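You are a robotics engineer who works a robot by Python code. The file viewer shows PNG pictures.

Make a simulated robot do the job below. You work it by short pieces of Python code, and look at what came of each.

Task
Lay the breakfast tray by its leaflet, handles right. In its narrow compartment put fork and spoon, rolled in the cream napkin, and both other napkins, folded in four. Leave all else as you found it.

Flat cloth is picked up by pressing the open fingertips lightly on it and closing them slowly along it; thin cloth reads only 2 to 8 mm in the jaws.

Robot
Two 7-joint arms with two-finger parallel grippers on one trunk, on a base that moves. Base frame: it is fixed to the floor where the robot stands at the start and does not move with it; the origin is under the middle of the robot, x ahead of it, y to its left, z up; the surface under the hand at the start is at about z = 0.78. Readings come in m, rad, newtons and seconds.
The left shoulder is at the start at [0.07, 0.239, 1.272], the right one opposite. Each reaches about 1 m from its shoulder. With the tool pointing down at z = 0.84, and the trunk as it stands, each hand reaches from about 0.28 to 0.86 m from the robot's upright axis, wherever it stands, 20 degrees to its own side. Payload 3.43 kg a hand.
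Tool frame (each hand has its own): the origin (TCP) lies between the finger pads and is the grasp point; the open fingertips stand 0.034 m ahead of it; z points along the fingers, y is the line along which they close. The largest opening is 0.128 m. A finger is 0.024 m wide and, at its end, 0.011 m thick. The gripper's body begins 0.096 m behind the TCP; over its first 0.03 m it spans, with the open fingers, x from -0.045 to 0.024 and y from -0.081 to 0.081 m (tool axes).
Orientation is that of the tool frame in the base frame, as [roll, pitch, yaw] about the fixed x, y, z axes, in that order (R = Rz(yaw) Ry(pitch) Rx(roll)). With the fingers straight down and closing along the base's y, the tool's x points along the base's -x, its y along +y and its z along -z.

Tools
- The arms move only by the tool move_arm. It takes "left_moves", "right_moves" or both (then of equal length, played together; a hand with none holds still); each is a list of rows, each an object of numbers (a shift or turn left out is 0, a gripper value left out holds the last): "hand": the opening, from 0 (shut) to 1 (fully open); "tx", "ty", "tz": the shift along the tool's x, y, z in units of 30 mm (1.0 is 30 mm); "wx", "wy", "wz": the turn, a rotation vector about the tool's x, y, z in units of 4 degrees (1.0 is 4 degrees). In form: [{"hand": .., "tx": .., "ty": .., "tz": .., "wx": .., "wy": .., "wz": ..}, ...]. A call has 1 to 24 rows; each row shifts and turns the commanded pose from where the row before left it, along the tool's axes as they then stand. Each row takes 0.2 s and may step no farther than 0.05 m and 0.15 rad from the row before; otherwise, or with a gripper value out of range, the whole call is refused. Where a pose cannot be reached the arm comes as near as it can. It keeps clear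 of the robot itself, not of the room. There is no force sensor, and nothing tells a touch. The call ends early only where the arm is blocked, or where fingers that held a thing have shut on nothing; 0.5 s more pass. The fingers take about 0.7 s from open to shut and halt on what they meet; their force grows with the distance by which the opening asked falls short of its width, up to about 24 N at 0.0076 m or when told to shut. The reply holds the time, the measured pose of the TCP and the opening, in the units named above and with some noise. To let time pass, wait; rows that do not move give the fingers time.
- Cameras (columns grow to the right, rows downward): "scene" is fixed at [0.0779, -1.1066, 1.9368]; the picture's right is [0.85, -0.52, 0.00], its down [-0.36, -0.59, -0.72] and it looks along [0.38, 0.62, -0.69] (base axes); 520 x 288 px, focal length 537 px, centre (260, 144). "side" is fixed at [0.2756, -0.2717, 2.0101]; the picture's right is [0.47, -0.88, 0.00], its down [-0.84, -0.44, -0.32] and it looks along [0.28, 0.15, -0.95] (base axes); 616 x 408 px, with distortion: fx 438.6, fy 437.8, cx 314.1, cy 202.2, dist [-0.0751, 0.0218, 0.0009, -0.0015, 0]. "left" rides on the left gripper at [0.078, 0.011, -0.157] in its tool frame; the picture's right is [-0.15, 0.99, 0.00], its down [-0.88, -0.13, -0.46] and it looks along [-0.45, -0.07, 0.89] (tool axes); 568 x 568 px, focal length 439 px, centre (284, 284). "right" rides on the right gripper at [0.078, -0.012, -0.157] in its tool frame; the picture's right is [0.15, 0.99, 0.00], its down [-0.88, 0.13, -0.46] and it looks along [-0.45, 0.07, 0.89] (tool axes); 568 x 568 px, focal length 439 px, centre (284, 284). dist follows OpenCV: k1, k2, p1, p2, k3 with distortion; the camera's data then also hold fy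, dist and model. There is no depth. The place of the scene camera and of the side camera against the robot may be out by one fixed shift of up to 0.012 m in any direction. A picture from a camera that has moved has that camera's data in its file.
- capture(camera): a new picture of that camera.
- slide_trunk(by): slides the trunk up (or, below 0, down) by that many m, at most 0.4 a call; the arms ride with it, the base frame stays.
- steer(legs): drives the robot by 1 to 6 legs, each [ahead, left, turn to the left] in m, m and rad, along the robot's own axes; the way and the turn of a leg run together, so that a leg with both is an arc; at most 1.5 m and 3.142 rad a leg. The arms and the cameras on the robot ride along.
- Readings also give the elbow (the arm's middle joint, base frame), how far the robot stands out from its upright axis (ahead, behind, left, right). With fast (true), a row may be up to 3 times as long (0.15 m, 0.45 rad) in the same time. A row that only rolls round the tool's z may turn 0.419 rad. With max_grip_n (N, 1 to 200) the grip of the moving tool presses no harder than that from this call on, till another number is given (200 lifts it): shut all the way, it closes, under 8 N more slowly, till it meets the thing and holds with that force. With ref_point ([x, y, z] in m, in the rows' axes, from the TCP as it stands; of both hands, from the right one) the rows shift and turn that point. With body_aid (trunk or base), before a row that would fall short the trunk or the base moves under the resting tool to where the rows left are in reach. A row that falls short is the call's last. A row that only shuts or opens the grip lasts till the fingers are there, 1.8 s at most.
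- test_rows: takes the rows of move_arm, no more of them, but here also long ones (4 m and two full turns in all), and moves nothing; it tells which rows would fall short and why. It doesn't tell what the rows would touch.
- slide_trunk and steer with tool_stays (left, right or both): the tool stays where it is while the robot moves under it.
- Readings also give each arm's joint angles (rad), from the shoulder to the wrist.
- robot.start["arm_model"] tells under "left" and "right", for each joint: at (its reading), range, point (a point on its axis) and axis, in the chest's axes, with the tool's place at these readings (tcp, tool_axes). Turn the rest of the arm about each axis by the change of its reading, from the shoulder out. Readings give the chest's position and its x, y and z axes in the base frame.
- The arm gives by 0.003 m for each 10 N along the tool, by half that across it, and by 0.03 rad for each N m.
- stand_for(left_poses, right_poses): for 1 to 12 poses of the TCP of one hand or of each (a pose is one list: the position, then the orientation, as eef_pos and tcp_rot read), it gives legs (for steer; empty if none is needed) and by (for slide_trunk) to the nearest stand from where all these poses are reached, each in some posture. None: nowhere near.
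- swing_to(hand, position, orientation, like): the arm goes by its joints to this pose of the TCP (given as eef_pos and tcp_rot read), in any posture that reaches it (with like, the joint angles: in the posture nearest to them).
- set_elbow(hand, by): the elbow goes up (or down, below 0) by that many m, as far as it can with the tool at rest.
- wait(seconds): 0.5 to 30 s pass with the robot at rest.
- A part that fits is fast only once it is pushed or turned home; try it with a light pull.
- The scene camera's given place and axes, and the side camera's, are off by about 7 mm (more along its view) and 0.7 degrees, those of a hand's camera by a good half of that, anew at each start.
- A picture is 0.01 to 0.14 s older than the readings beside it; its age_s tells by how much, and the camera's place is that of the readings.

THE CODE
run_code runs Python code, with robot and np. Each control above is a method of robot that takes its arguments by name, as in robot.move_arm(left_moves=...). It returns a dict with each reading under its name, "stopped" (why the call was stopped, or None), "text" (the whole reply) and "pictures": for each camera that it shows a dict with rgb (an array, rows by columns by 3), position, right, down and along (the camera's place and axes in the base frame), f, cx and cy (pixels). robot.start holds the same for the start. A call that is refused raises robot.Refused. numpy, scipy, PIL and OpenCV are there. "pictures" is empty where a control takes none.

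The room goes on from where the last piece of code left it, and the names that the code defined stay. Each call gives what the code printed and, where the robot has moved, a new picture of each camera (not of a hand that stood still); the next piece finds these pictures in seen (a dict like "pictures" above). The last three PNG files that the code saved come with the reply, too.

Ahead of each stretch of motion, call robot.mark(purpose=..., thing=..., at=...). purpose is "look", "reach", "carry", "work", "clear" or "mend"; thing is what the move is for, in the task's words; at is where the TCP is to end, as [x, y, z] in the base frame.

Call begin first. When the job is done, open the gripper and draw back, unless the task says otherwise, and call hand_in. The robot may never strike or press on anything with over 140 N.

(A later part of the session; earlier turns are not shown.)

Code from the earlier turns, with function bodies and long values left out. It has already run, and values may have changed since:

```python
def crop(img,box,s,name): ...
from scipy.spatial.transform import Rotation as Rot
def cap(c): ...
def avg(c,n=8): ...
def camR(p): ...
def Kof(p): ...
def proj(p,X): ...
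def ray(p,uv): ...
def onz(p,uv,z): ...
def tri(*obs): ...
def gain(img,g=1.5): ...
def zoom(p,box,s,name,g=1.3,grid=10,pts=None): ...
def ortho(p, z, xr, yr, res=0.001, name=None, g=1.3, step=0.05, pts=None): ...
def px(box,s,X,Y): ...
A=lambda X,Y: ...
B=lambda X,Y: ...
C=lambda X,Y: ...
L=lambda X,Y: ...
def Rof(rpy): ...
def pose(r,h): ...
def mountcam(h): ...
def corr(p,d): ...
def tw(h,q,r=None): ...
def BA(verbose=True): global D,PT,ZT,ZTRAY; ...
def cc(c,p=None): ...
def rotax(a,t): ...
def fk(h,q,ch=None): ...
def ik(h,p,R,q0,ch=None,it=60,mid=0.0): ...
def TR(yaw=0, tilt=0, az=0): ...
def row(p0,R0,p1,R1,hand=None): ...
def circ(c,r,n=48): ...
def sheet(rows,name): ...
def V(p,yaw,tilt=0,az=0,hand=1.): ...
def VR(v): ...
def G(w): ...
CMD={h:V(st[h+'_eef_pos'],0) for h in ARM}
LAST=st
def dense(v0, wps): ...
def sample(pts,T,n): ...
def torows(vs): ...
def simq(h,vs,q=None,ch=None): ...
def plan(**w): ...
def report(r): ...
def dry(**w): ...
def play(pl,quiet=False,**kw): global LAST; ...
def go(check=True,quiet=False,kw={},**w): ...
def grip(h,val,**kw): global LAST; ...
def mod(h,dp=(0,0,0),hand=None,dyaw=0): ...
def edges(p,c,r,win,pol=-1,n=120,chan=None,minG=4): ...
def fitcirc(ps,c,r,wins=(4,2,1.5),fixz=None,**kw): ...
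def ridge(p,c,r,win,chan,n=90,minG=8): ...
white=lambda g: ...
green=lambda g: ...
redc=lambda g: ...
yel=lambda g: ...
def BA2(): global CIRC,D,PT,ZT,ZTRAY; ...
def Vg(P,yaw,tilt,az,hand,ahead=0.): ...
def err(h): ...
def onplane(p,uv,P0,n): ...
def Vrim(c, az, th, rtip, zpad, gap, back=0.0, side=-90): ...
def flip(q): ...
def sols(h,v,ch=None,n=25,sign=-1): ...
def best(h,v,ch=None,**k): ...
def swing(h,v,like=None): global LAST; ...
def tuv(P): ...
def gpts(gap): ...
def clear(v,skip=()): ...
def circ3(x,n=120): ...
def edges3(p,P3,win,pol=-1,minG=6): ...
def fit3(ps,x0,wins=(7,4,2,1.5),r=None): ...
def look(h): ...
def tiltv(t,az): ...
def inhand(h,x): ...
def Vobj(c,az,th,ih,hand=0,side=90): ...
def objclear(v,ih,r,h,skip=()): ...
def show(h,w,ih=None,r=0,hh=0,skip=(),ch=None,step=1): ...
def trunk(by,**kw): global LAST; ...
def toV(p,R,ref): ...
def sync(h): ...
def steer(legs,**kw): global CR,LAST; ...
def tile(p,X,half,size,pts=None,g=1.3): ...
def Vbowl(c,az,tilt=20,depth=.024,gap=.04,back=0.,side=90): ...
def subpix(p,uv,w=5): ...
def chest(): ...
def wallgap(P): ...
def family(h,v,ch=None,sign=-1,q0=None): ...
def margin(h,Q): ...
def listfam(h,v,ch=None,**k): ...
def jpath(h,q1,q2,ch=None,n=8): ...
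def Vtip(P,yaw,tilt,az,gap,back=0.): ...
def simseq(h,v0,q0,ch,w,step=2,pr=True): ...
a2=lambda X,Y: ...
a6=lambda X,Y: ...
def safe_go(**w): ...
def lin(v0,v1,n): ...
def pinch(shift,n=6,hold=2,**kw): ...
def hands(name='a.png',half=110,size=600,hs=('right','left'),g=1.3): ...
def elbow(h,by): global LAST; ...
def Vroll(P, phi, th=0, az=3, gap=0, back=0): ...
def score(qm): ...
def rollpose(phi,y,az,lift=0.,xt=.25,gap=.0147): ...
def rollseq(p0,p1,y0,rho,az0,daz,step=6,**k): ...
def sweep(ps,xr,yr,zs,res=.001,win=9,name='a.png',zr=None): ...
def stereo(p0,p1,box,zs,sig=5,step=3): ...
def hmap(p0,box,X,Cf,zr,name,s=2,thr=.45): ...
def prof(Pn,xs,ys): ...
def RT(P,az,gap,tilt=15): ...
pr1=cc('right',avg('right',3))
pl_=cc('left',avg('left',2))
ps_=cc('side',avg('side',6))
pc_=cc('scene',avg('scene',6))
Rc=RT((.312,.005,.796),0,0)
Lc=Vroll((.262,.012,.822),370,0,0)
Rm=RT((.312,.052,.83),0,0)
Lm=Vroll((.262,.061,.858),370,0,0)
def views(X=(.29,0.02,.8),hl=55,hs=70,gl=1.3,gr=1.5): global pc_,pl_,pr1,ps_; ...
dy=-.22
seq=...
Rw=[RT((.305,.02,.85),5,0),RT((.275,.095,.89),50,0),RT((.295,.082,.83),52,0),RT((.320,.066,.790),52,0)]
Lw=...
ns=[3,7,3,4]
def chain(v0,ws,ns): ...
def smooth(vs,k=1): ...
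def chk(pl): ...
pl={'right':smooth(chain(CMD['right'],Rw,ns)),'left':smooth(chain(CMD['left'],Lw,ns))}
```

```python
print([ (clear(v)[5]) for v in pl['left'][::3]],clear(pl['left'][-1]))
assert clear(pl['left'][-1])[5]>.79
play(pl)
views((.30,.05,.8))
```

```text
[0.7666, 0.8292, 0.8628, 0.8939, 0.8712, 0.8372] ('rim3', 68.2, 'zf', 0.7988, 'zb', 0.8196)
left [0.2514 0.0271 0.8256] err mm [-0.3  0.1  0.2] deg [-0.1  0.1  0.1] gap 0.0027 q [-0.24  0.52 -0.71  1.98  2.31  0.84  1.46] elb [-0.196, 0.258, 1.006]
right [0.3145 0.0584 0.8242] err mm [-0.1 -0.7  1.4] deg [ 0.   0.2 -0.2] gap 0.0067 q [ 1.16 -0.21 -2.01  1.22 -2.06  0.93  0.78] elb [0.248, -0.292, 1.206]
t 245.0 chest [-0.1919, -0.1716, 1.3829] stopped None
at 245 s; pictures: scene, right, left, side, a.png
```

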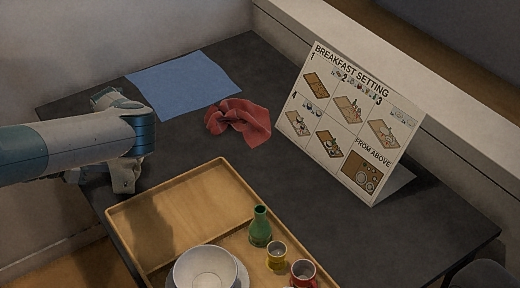

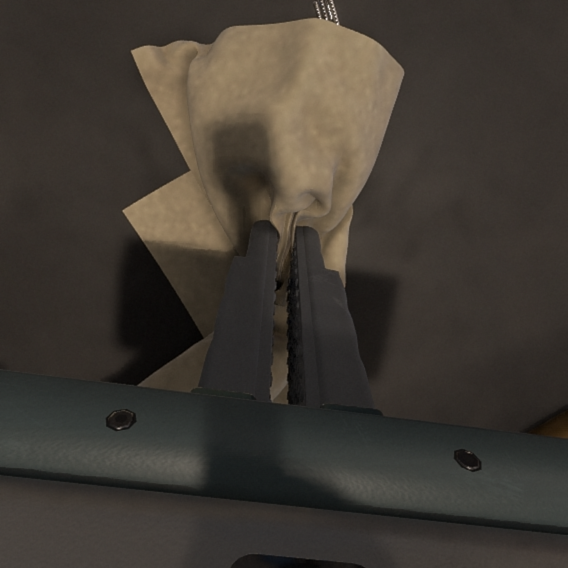

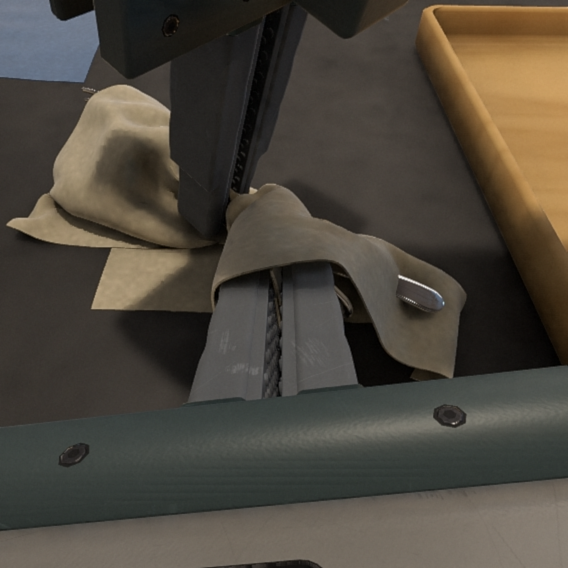

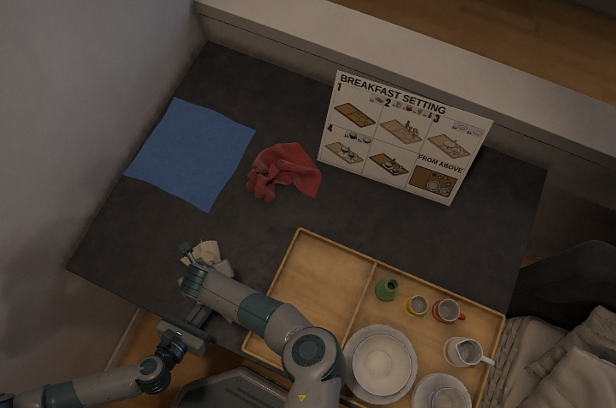

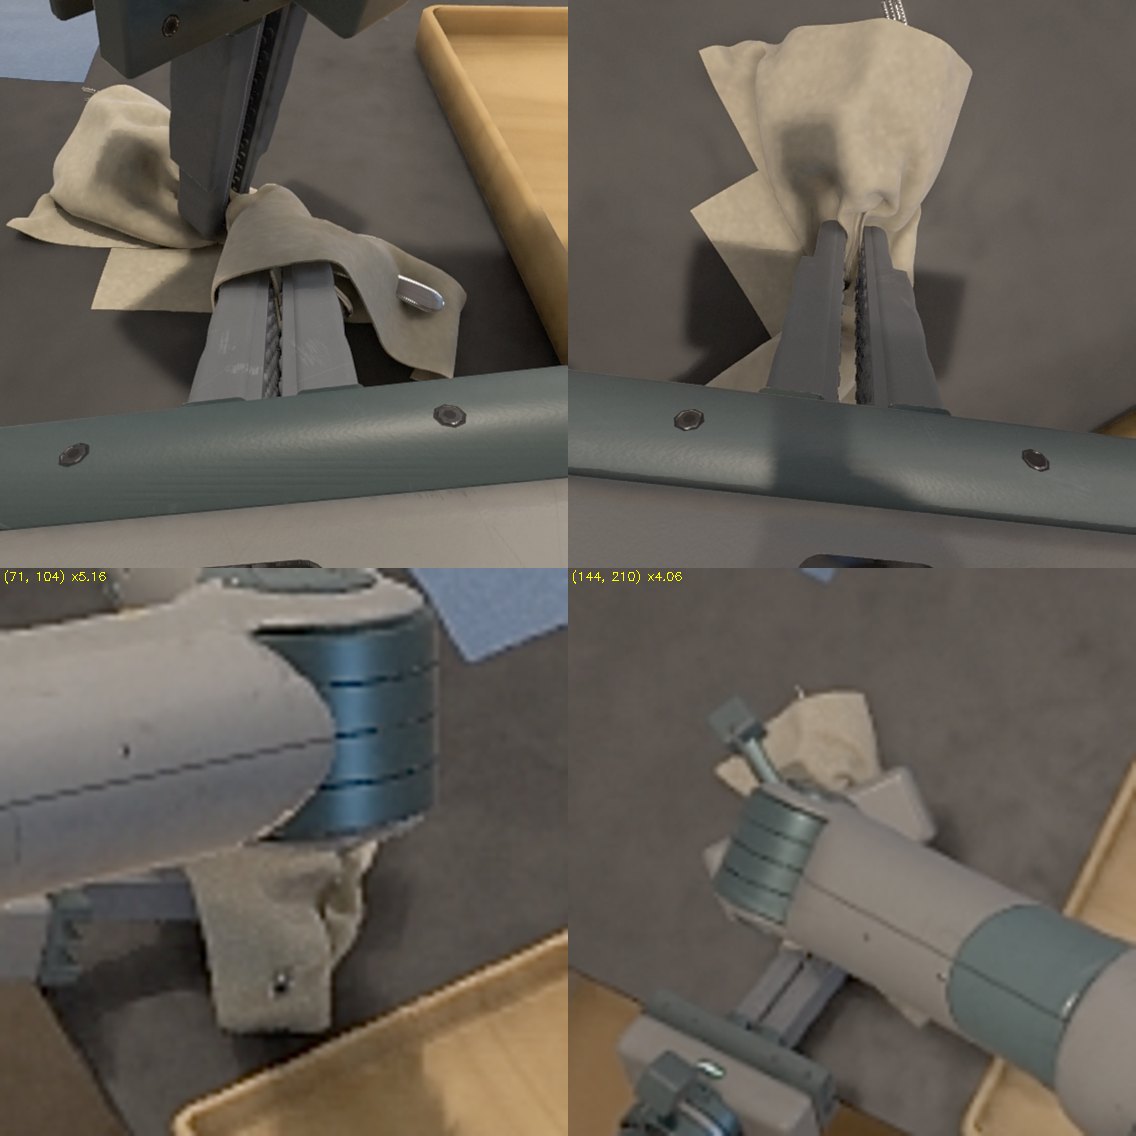

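```python
robot.mark(purpose='clear',thing='cream napkin with fork and spoon',at=[.35,-.22,.96])
a1=RT((.320,.066,.791),52,.045); a2=RT((.322,.06,.87),55,.06)
a3=V((.35,-.22,.96),268,48,88,.5)
w=[(a1,.06,0),(a2,.15,.04),(a3,.22,0)]
simseq('right',CMD['right'],LAST['right_joint angles'],chest(),w,step=4)
go(right=w,kw=dict(max_grip_n=200))
views((.30,.05,.8))
```

```text
[0.31 0.06 0.82] [ 1.16 -0.21 -2.01  1.2  -2.06  0.92  0.77] 0.0 elb [ 0.25 -0.29  1.21] wall 0.78
[0.31 0.06 0.83] [ 1.17 -0.21 -2.01  1.21 -2.05  0.93  0.77] 0.0 elb [ 0.25 -0.29  1.21] wall 0.78
[ 0.33 -0.02  0.92] [ 1.33  0.08 -1.96  1.62 -2.05  0.83  0.64] 0.0 elb [ 0.29 -0.41  1.27] wall 0.91
[ 0.35 -0.18  0.95] [ 1.45  0.53 -2.15  1.8  -1.52  0.25 -0.36] 0.0 elb [ 0.25 -0.6   1.32] wall 1.09
[ 0.35 -0.22  0.96] [ 1.3   0.7  -1.93  1.77 -1.2   0.38 -0.91] 0.0 elb [ 0.21 -0.66  1.28] wall 1.15
left [0.2514 0.026  0.826 ] err mm [-0.3 -1.   0.6] deg [-0.1  0.1  0.1] gap 0.0027 q [-0.25  0.52 -0.71  1.98  2.31  0.84  1.46] elb [-0.196, 0.259, 1.006]
right [ 0.3497 -0.2224  0.96  ] err mm [-0.3 -2.4  0. ] deg [ 0.1  0.1 -0.2] gap 0.063 q [ 1.24  0.71 -1.84  1.79 -1.31  0.43 -0.83] elb [0.199, -0.669, 1.264]
t 253.6 chest [-0.1918, -0.1742, 1.3833] stopped None
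at 254 s; pictures: scene, right, side, a.png
```

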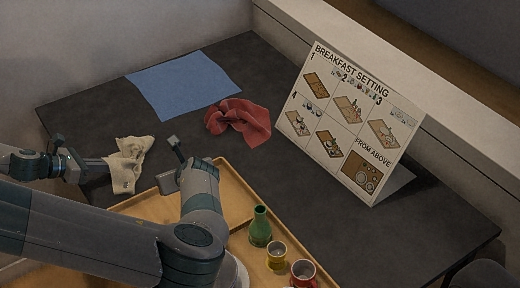

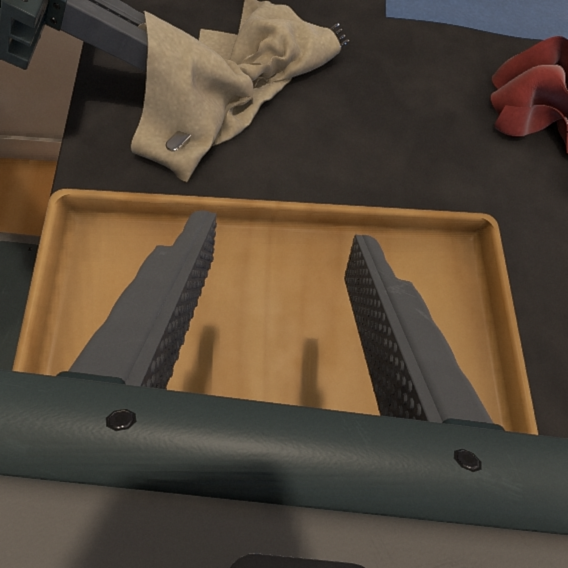

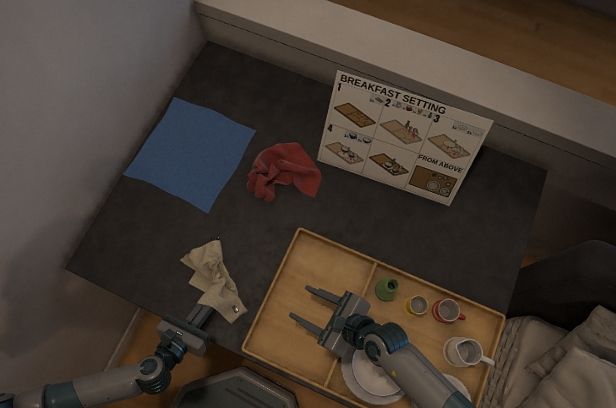

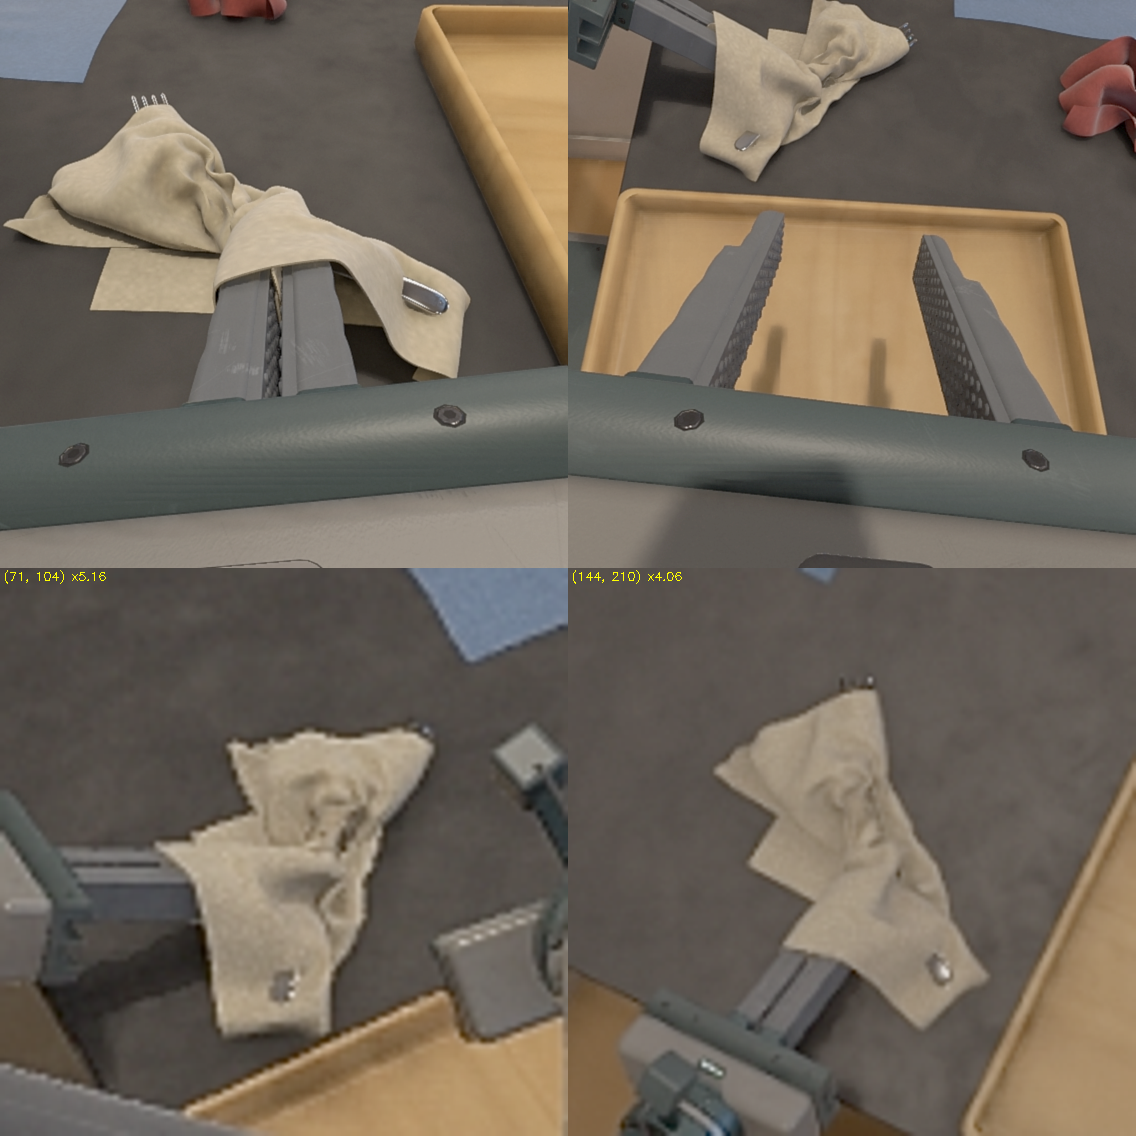

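```python
zoom(pr1,(120,0,370,195),5,'a.png',grid=20,g=1.5)
zoom(pl_,(0,80,480,390),2.6,'b.png',grid=20,g=1.3)
a=ortho(ps_,0.785,(0.15,0.57),(-0.14,0.26),0.0005,'c.png',g=1.8)
```

```text
at 254 s; pictures: a.png, b.png, c.png
```

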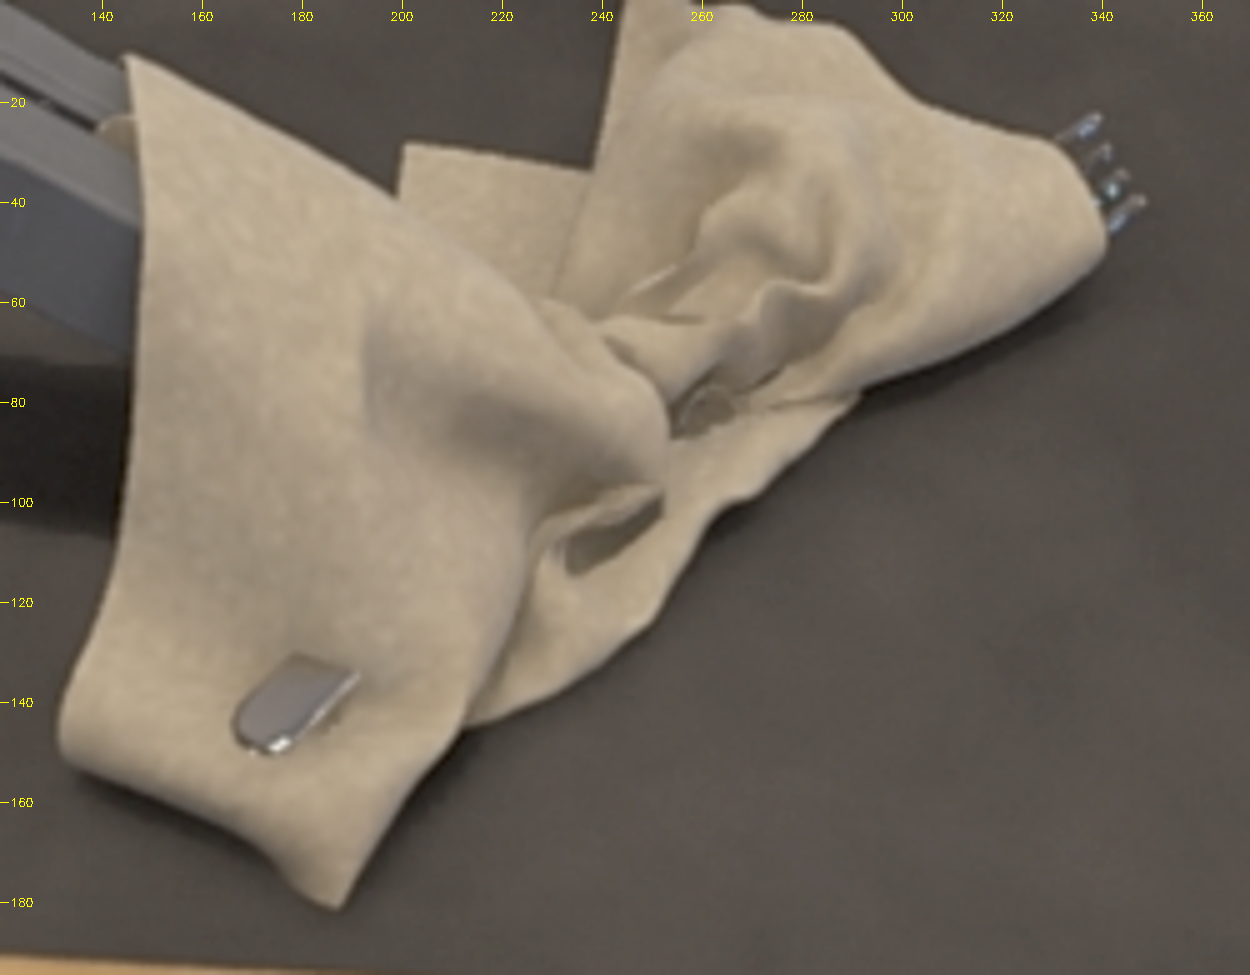

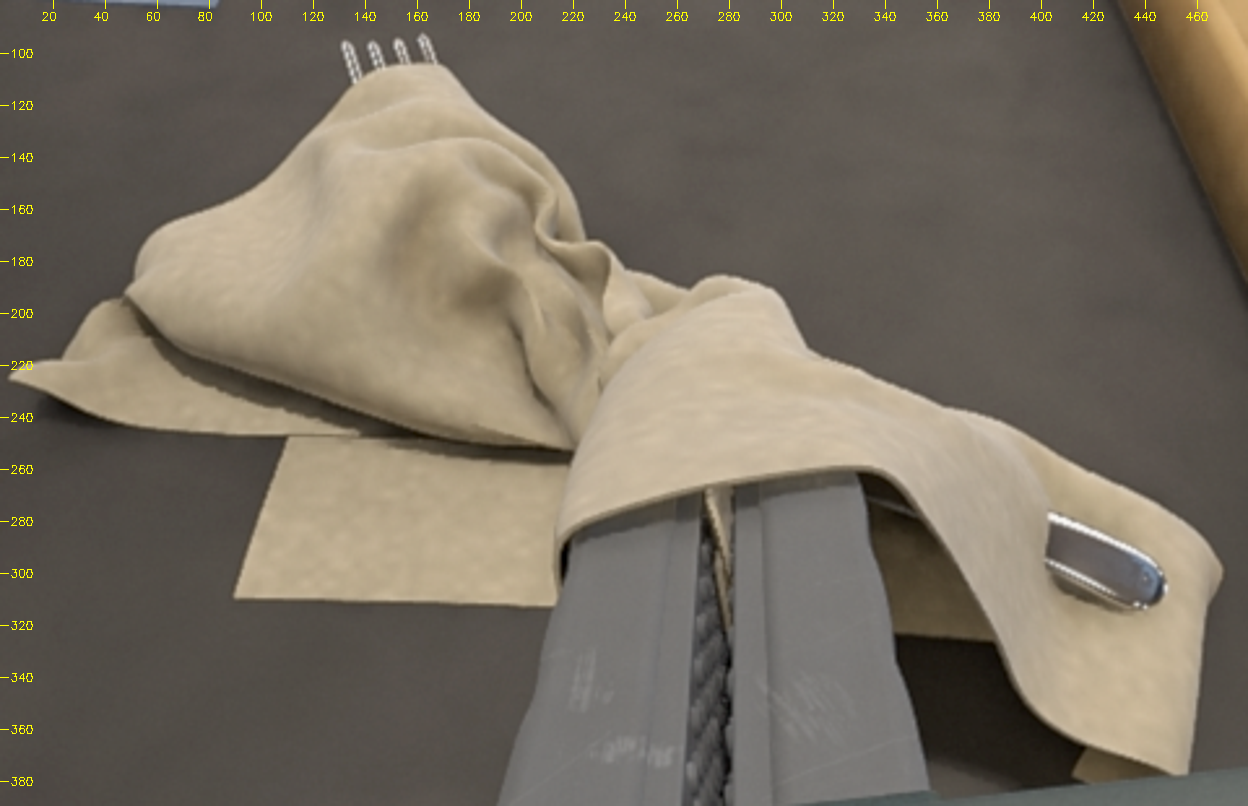

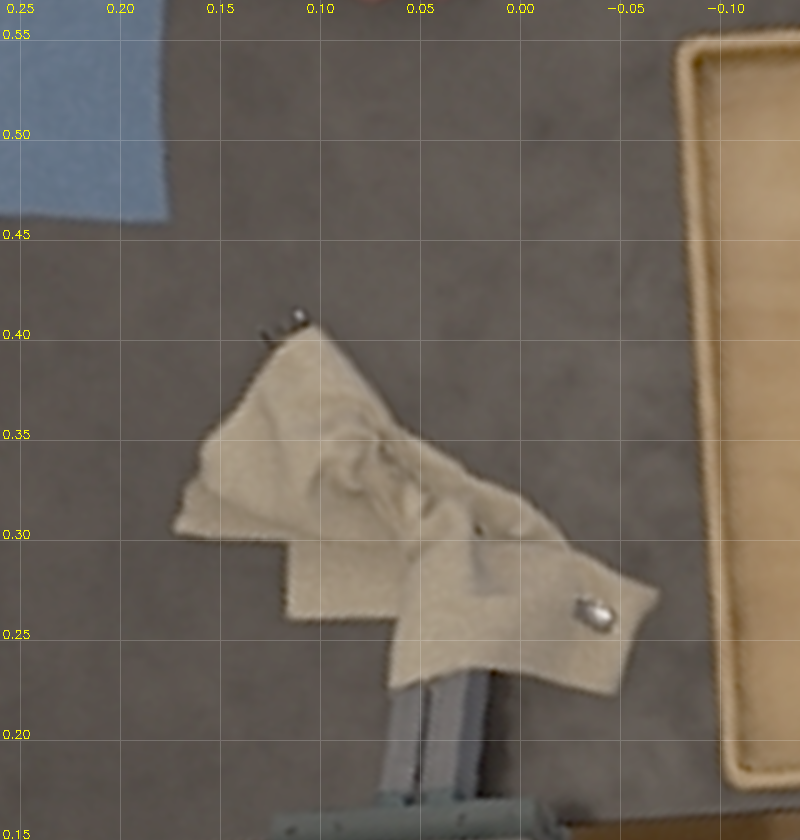

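```python
Lw=[Vroll((.284,.025,.83),320,40,0),Vroll((.295,.012,.855),220,55,0),Vroll((.325,-.015,.865),130,62,0)]
pl={'left':smooth(chain(CMD['left'],Lw,[7,13,12]))}
print(chk(pl))
Lw2=[Vroll((.37,-.045,.85),90,66,0),Vroll((.40,-.055,.80),85,70,0)]
Q,E,EL=simq('left',np.vstack([pl['left'],chain(pl['left'][-1],Lw2,[6,4])])); print(Q[::4].round(2),wallgap(EL).min())
```

```text
left hand would fall short: row 9, 10, 11, 12, 13, 14, 15, 16, 17, 18, 19, 20, 21, 22, 23, 24 (row 9: joint 5 at its end (1 is at the shoulder); short by 0.003 m and 0.07 rad; another posture of the arm reaches the last pose; with body_aid the robot looks for a place from which the rows are in reach)
left ik 0.0891 q [ 0.15  0.41 -0.92  2.12  2.84  1.58 -2.98] dq 0.68 wall 0.142 step 0.004 0.136 ('rim3', 68.2, 'zf', 0.7988, 'zb', 0.8196) zb 0.8196
False
[[-0.24  0.52 -0.71  1.97  2.32  0.84  1.46]
 [-0.07  0.63 -0.89  2.08  2.56  1.07  0.93]
 [ 0.12  0.71 -1.05  2.15  2.77  1.24  0.45]
 [-0.06  0.57 -0.76  2.17  2.84  1.24 -0.39]
 [-0.29  0.14 -0.29  2.19  2.84  1.27 -1.54]
 [-0.19 -0.38  0.05  2.2   2.84  1.35 -2.7 ]
 [-0.15 -0.21 -0.11  2.17  2.84  1.46 -2.98]
 [-0.04  0.13 -0.49  2.14  2.84  1.57 -2.98]
 [ 0.15  0.41 -0.92  2.12  2.84  1.58 -2.98]
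 [ 0.35  0.54 -1.24  2.06  2.84  1.48 -2.98]
 [ 0.63  0.63 -1.63  1.94  2.84  1.25 -2.98]] 0.14165885633106068
at 254 s; pictures: scene, side
```

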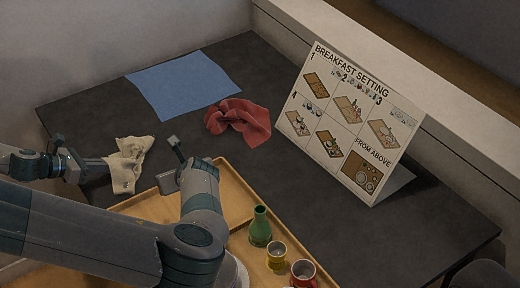

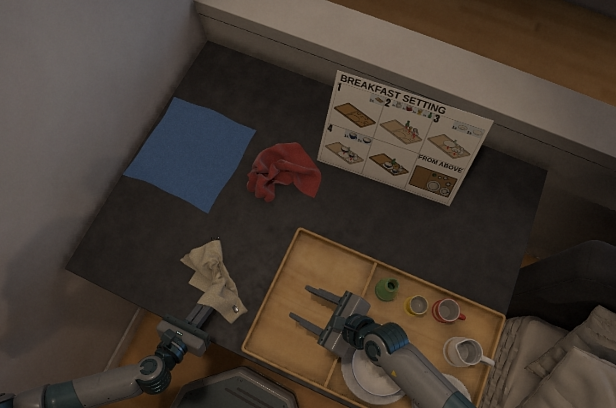

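```python
res=[]
for th1 in (10,18,27):
  for az in (0,-15,-30):
    for th2 in (15,25,35):
      Lw=[Vroll((.284,.025,.85),300,th1,az*.6),Vroll((.295,.012,.86),200,th1,az),Vroll((.325,-.015,.865),100,th2,az),Vroll((.37,-.045,.85),50,th2+15,az*.6),Vroll((.40,-.055,.80),30,th2+25,az*.3)]
      vs=smooth(chain(CMD['left'],Lw,[10,13,13,8,5])); Q,E,EL=simq('left',vs)
      print(th1,az,th2,E.max().round(3),np.abs(np.diff(Q,axis=0)).max().round(2),Q[-1].round(2),Q[:,4].max().round(2),np.abs(Q[:,5]).min().round(2),min(clear(v)[5] for v in vs))
```

```text
10 0 15 0.094 0.23 [ 1.19  0.32 -2.55  1.7   2.84  1.24 -2.98] 2.84 0.84 0.788
10 0 25 0.11 0.2 [ 1.26  0.38 -2.55  1.72  2.84  1.   -2.98] 2.84 0.84 0.7885
10 0 35 0.126 0.18 [ 1.32  0.42 -2.55  1.69  2.84  0.73 -2.98] 2.84 0.73 0.7885
10 -15 15 0.095 0.29 [ 1.21  0.32 -2.55  1.69  2.84  1.18 -2.98] 2.84 0.8 0.788
10 -15 25 0.108 0.23 [ 1.28  0.37 -2.55  1.7   2.84  0.94 -2.98] 2.84 0.8 0.7886
10 -15 35 0.123 0.2 [ 1.34  0.41 -2.55  1.66  2.84  0.66 -2.98] 2.84 0.66 0.7886
10 -30 15 0.098 0.35 [ 1.22  0.35 -2.55  1.66  2.75  1.08 -2.98] 2.76 0.49 0.7881
10 -30 25 0.11 0.25 [ 1.29  0.37 -2.55  1.68  2.84  0.87 -2.98] 2.84 0.49 0.7887
10 -30 35 0.122 0.24 [ 1.35  0.4  -2.55  1.63  2.84  0.58 -2.98] 2.84 0.48 0.7888
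18 0 15 0.094 0.19 [ 1.19  0.32 -2.55  1.7   2.84  1.24 -2.98] 2.84 0.84 0.8133
18 0 25 0.11 0.16 [ 1.26  0.38 -2.55  1.72  2.84  1.   -2.98] 2.84 0.84 0.8133
18 0 35 0.126 0.14 [ 1.32  0.42 -2.55  1.69  2.84  0.73 -2.98] 2.84 0.73 0.8133
18 -15 15 0.095 0.24 [ 1.21  0.32 -2.55  1.69  2.84  1.18 -2.98] 2.84 0.84 0.8133
18 -15 25 0.108 0.18 [ 1.28  0.37 -2.55  1.7   2.84  0.94 -2.98] 2.84 0.84 0.8136
18 -15 35 0.123 0.16 [ 1.34  0.41 -2.55  1.66  2.84  0.66 -2.98] 2.84 0.66 0.8136
18 -30 15 0.098 0.29 [ 1.22  0.35 -2.55  1.66  2.75  1.08 -2.98] 2.76 0.66 0.8133
18 -30 25 0.11 0.19 [ 1.29  0.37 -2.55  1.68  2.84  0.87 -2.98] 2.84 0.66 0.8144
18 -30 35 0.122 0.18 [ 1.35  0.4  -2.55  1.63  2.84  0.58 -2.98] 2.84 0.58 0.8144
27 0 15 0.094 0.15 [ 1.19  0.32 -2.55  1.7   2.84  1.24 -2.98] 2.84 0.84 0.8196
27 0 25 0.11 0.12 [ 1.26  0.38 -2.55  1.72  2.84  1.   -2.98] 2.84 0.84 0.8196
27 0 35 0.126 0.24 [ 1.32  0.42 -2.55  1.69  2.84  0.73 -2.98] 2.84 0.73 0.8196
27 -15 15 0.095 0.19 [ 1.21  0.32 -2.55  1.69  2.84  1.18 -2.98] 2.84 0.84 0.8196
27 -15 25 0.108 0.14 [ 1.28  0.37 -2.55  1.7   2.84  0.94 -2.98] 2.84 0.84 0.8196
27 -15 35 0.123 0.18 [ 1.34  0.41 -2.55  1.66  2.84  0.66 -2.98] 2.84 0.66 0.8196
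27 -30 15 0.098 0.25 [ 1.22  0.35 -2.55  1.66  2.75  1.08 -2.98] 2.76 0.73 0.8196
27 -30 25 0.11 0.15 [ 1.29  0.37 -2.55  1.68  2.84  0.87 -2.98] 2.84 0.73 0.8196
27 -30 35 0.122 0.14 [ 1.35  0.4  -2.55  1.63  2.84  0.58 -2.98] 2.84 0.58 0.8196
at 254 s; pictures: none, as the robot has not moved
```

```python
for z1 in (.835,.85):
 for th1 in (0,):
  for az in (0,-10,-20):
    for ph in (100,40):
      Lw=[Vroll((.266,.025,z1),345,th1+3,az*.3),Vroll((.266,.015,z1+.005),200,th1,az*.6),Vroll((.275,0,.86),ph,th1+4,az),Vroll((.36,-.04,.855),30,45,az),Vroll((.40,-.055,.80),30,62,az*.5)]
      vs=smooth(chain(CMD['left'],Lw,[5,19,16,9,4])); Q,E,EL=simq('left',vs)
      print(z1,th1,az,ph,E.max().round(3),np.abs(np.diff(Q,axis=0)).max().round(2),Q[-1].round(2),Q[40].round(2),np.abs(Q[:,5]).min().round(2),min(clear(v)[5] for v in vs))
```

```text
0.835 0 0 100 0.0 0.19 [ 0.09 -0.36  0.05  1.76 -0.32 -1.33 -2.74] [-0.51 -0.03 -0.15  1.84  0.63  0.2  -2.12] 0.06 0.7357
0.835 0 0 40 0.0 0.19 [ 0.09 -0.38  0.07  1.76 -0.33 -1.32 -2.76] [-0.52 -0.1  -0.08  1.84  0.16  0.17 -2.69] 0.05 0.7356
0.835 0 -10 100 0.0 0.2 [ 0.14  0.03 -0.35  1.77 -0.05 -1.42 -2.36] [-0.49  0.13 -0.19  1.85  0.37  0.15 -1.74] 0.03 0.7357
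0.835 0 -10 40 0.0 0.2 [ 0.13 -0.01 -0.29  1.77 -0.08 -1.42 -2.42] [-0.5   0.08 -0.14  1.85 -0.1   0.14 -2.31] 0.03 0.7356
0.835 0 -20 100 0.0 0.21 [ 0.33  0.35 -0.75  1.77  0.2  -1.36 -2.01] [-0.45  0.32 -0.27  1.83  0.15  0.17 -1.4 ] 0.05 0.7357
0.835 0 -20 40 0.0 0.21 [ 0.3   0.32 -0.69  1.77  0.18 -1.37 -2.06] [-0.46  0.27 -0.21  1.83 -0.31  0.17 -1.97] 0.05 0.7357
0.85 0 0 100 0.0 0.3 [ 0.09 -0.37  0.06  1.76 -0.32 -1.33 -2.75] [-0.5   0.02 -0.2   1.84  0.88  0.24 -2.34] 0.07 0.7504
0.85 0 0 40 0.0 0.18 [ 0.09 -0.38  0.07  1.76 -0.33 -1.32 -2.76] [-0.51 -0.07 -0.11  1.84  0.41  0.18 -2.92] 0.05 0.7504
0.85 0 -10 100 0.0 0.19 [ 0.11 -0.07 -0.23  1.77 -0.11 -1.41 -2.49] [-0.49  0.16 -0.22  1.85  0.55  0.17 -1.91] 0.03 0.7505
0.85 0 -10 40 0.0 0.19 [ 0.1  -0.12 -0.18  1.77 -0.14 -1.4  -2.55] [-0.5   0.1  -0.16  1.85  0.08  0.14 -2.48] 0.03 0.7504
0.85 0 -20 100 0.0 0.2 [ 0.28  0.3  -0.66  1.77  0.17 -1.38 -2.09] [-0.44  0.34 -0.29  1.83  0.29  0.17 -1.52] 0.05 0.7505
0.85 0 -20 40 0.0 0.2 [ 0.25  0.27 -0.61  1.77  0.15 -1.39 -2.14] [-0.46  0.28 -0.23  1.83 -0.18  0.17 -2.09] 0.05 0.7504
at 254 s; pictures: none, as the robot has not moved
```

```python
def edge(y): return 0.156-0.058*y
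def tablegap(v):
    P,nf=gpts(v[6]*.128); W=(v[:3]+P@VR(v).T)[nf:]
    d=np.c_[edge(W[:,1])-W[:,0],W[:,2]-.778]
    return (np.linalg.norm(np.maximum(d,0),axis=1)+np.minimum(d.max(1),0)).min()
Lw=[Vroll((.264,.027,.838),345,3,-3),Vroll((.262,.02,.845),200,0,-8),Vroll((.272,.005,.855),60,5,-15)]
pl={'left':smooth(chain(CMD['left'],Lw,[5,19,19]))}
print(min(tablegap(v) for v in pl['left']))
ok=chk(pl)
if ok and min(tablegap(v) for v in pl['left'])>.008:
    robot.mark(purpose='mend',thing='cream napkin',at=list(pl['left'][-1][:3]))
    play(pl); views((.30,.05,.8))
```

```text
0.015165414006414383
every row is in reach
left ik 0.0002 q [-0.49  0.22 -0.2   1.83  0.03  0.17 -2.04] dq 0.2 wall 0.203 step 0.005 0.133 ('rim3', 68.2, 'zf', 0.7988, 'zb', 0.8196) zb 0.7405
left [0.2377 0.0146 0.8566] err mm [-1.6  0.8 -1.4] deg [-0.1 -0.  -0.1] gap 0.0027 q [-0.5   0.22 -0.2   1.83  0.06  0.19 -2.06] elb [-0.297, 0.153, 0.999]
right [ 0.3502 -0.2222  0.9602] err mm [ 0.2 -2.2  0.2] deg [ 0.1  0.1 -0.2] gap 0.063 q [ 1.24  0.71 -1.84  1.79 -1.31  0.43 -0.83] elb [0.2, -0.669, 1.263]
t 263.9 chest [-0.1921, -0.1743, 1.3826] stopped None
at 264 s; pictures: scene, left, side, a.png
```

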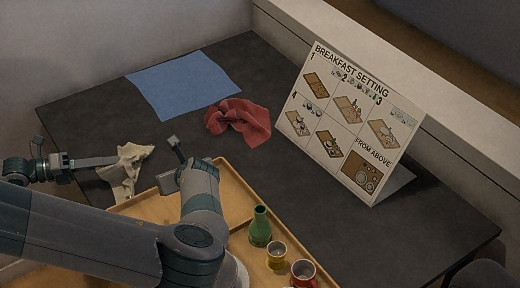

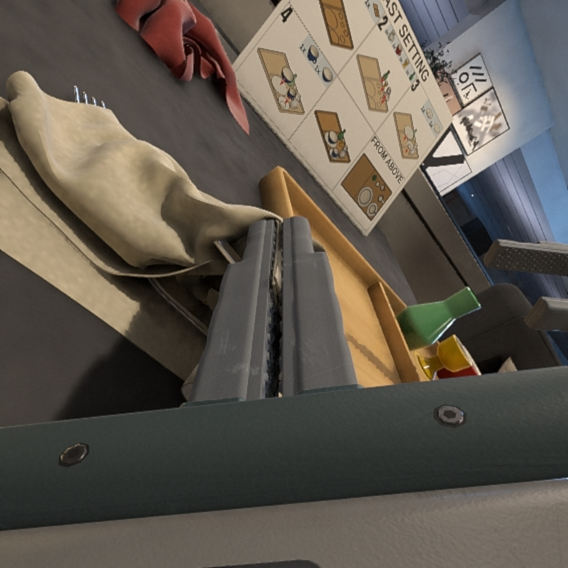

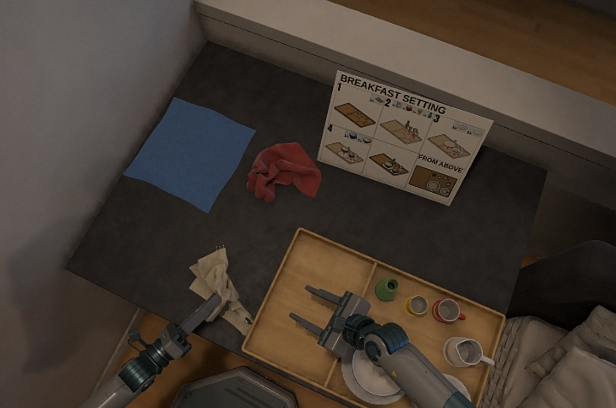

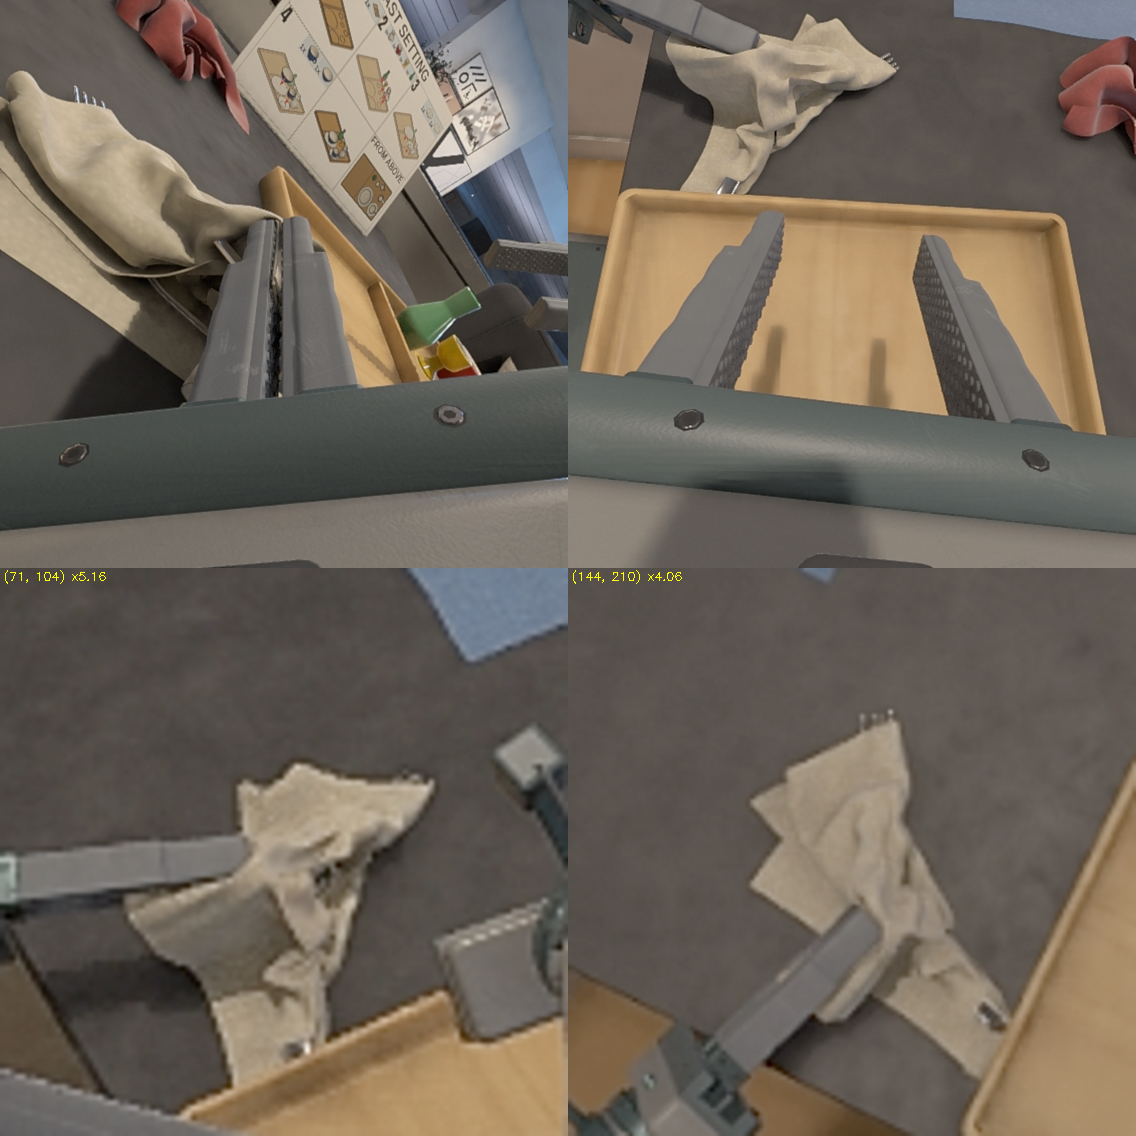

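```python
zoom(pr1,(80,0,350,205),4.6,'a.png',grid=20,g=1.5)
zoom(pl_,(0,60,320,410),3.2,'b.png',grid=20,g=1.5)
a=ortho(ps_,0.785,(0.12,0.46),(-0.14,0.22),0.0004,'c.png',g=1.8)
```

```text
at 264 s; pictures: a.png, b.png, c.png
```

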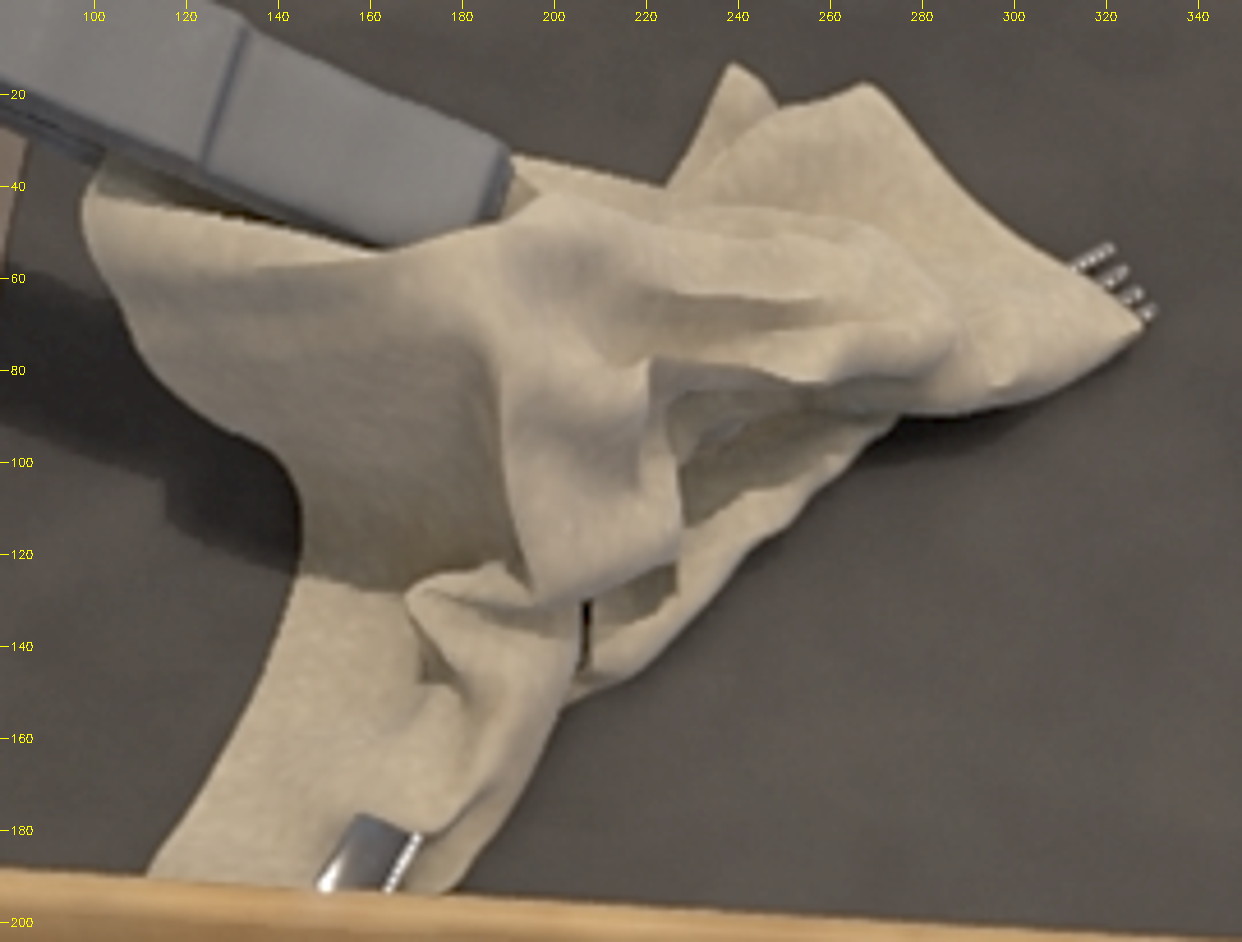

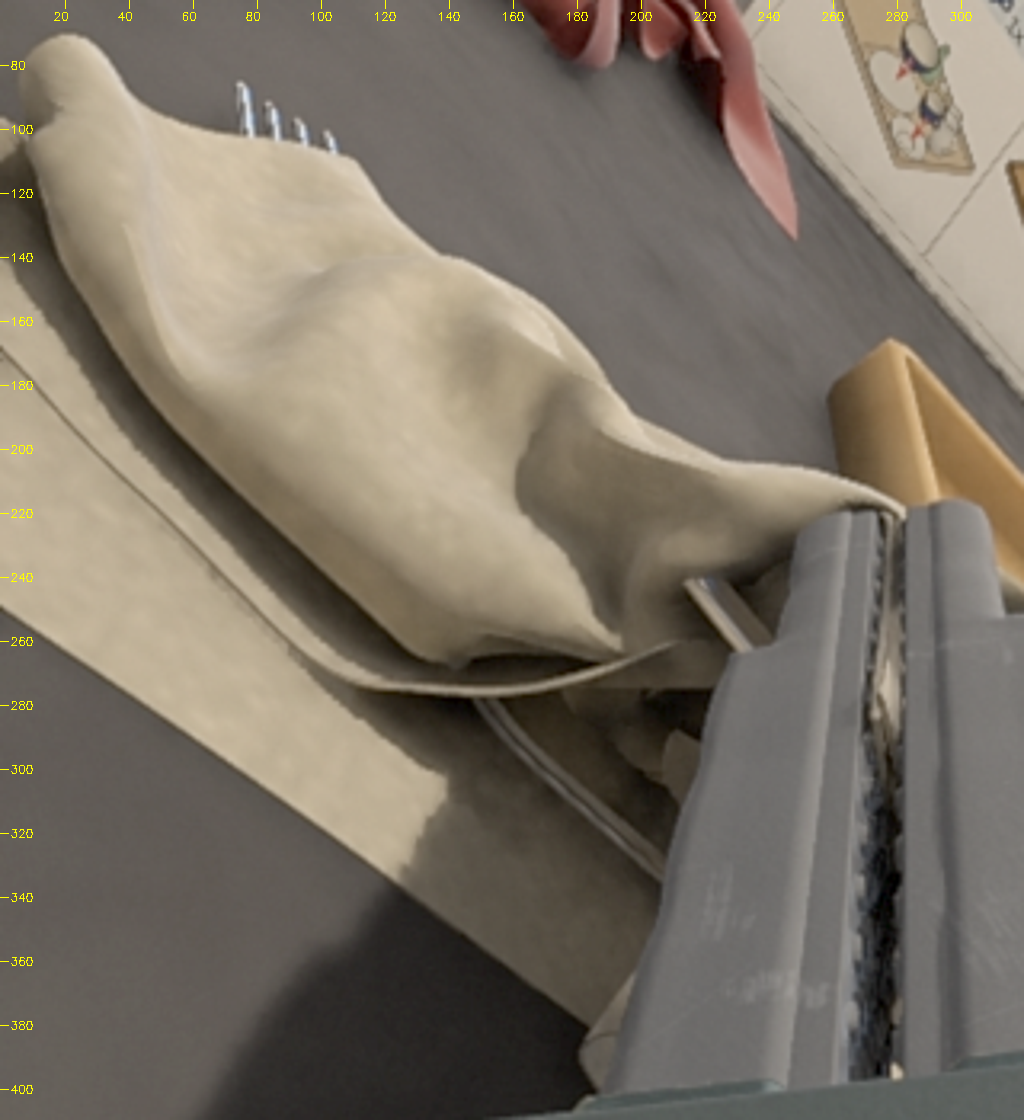

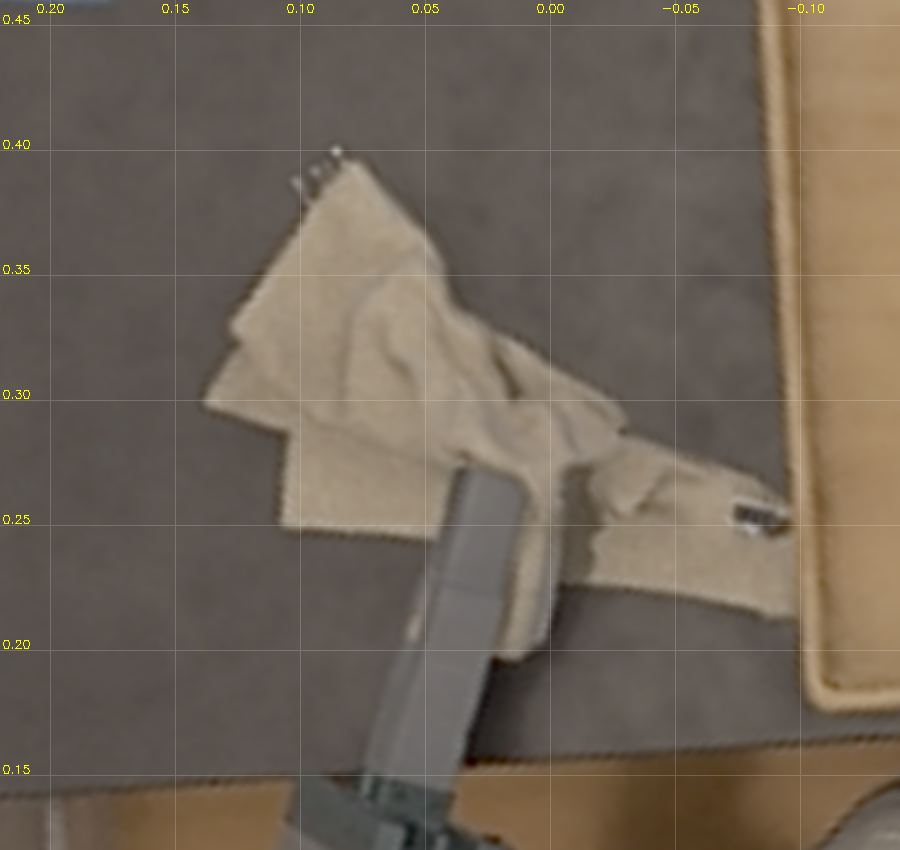

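```python
def simbase(h,v,q,ch0,ch1,n=12,ride=False):
    out=[]
    for t in np.linspace(0,1,n+1):
        ch=ch0+(ch1-ch0)*t; q,e=ik(h,v[:3],VR(v),q,ch); out.append((e,wallgap(fk(h,q,ch)[2][3])))
    o=np.array(out); return q,o[:,0].max(),o[:,1].min()
Lw=[Vroll((.27,.025,.848),58,30,-10),Vroll((.265,.05,.83),55,58,0)]
pl={'left':smooth(chain(CMD['left'],Lw,[5,5]))}
ok=chk(pl); Q,_,_=simq('left',pl['left'])
print(simbase('left',pl['left'][-1],Q[-1],chest(),np.array([-.10,.02,1.33])))
print(min(tablegap(v) for v in pl['left']))
```

```text
every row is in reach
left ik 0.0 q [-0.24  0.09 -0.13  2.22 -0.03 -1.41 -2.03] dq 0.17 wall 0.304 step 0.004 0.102 ('rim3', 97.5, 'zf', 0.8382, 'zb', 0.7887) zb 0.7887
(array([-0.42462854, -0.22550359, -0.57561524,  2.31226603, -0.59472706,
       -1.46947336, -1.94246332]), np.float64(4.988773146859317e-06), np.float64(0.3166489892262369))
0.018844711665464593
at 264 s; pictures: scene, side
```

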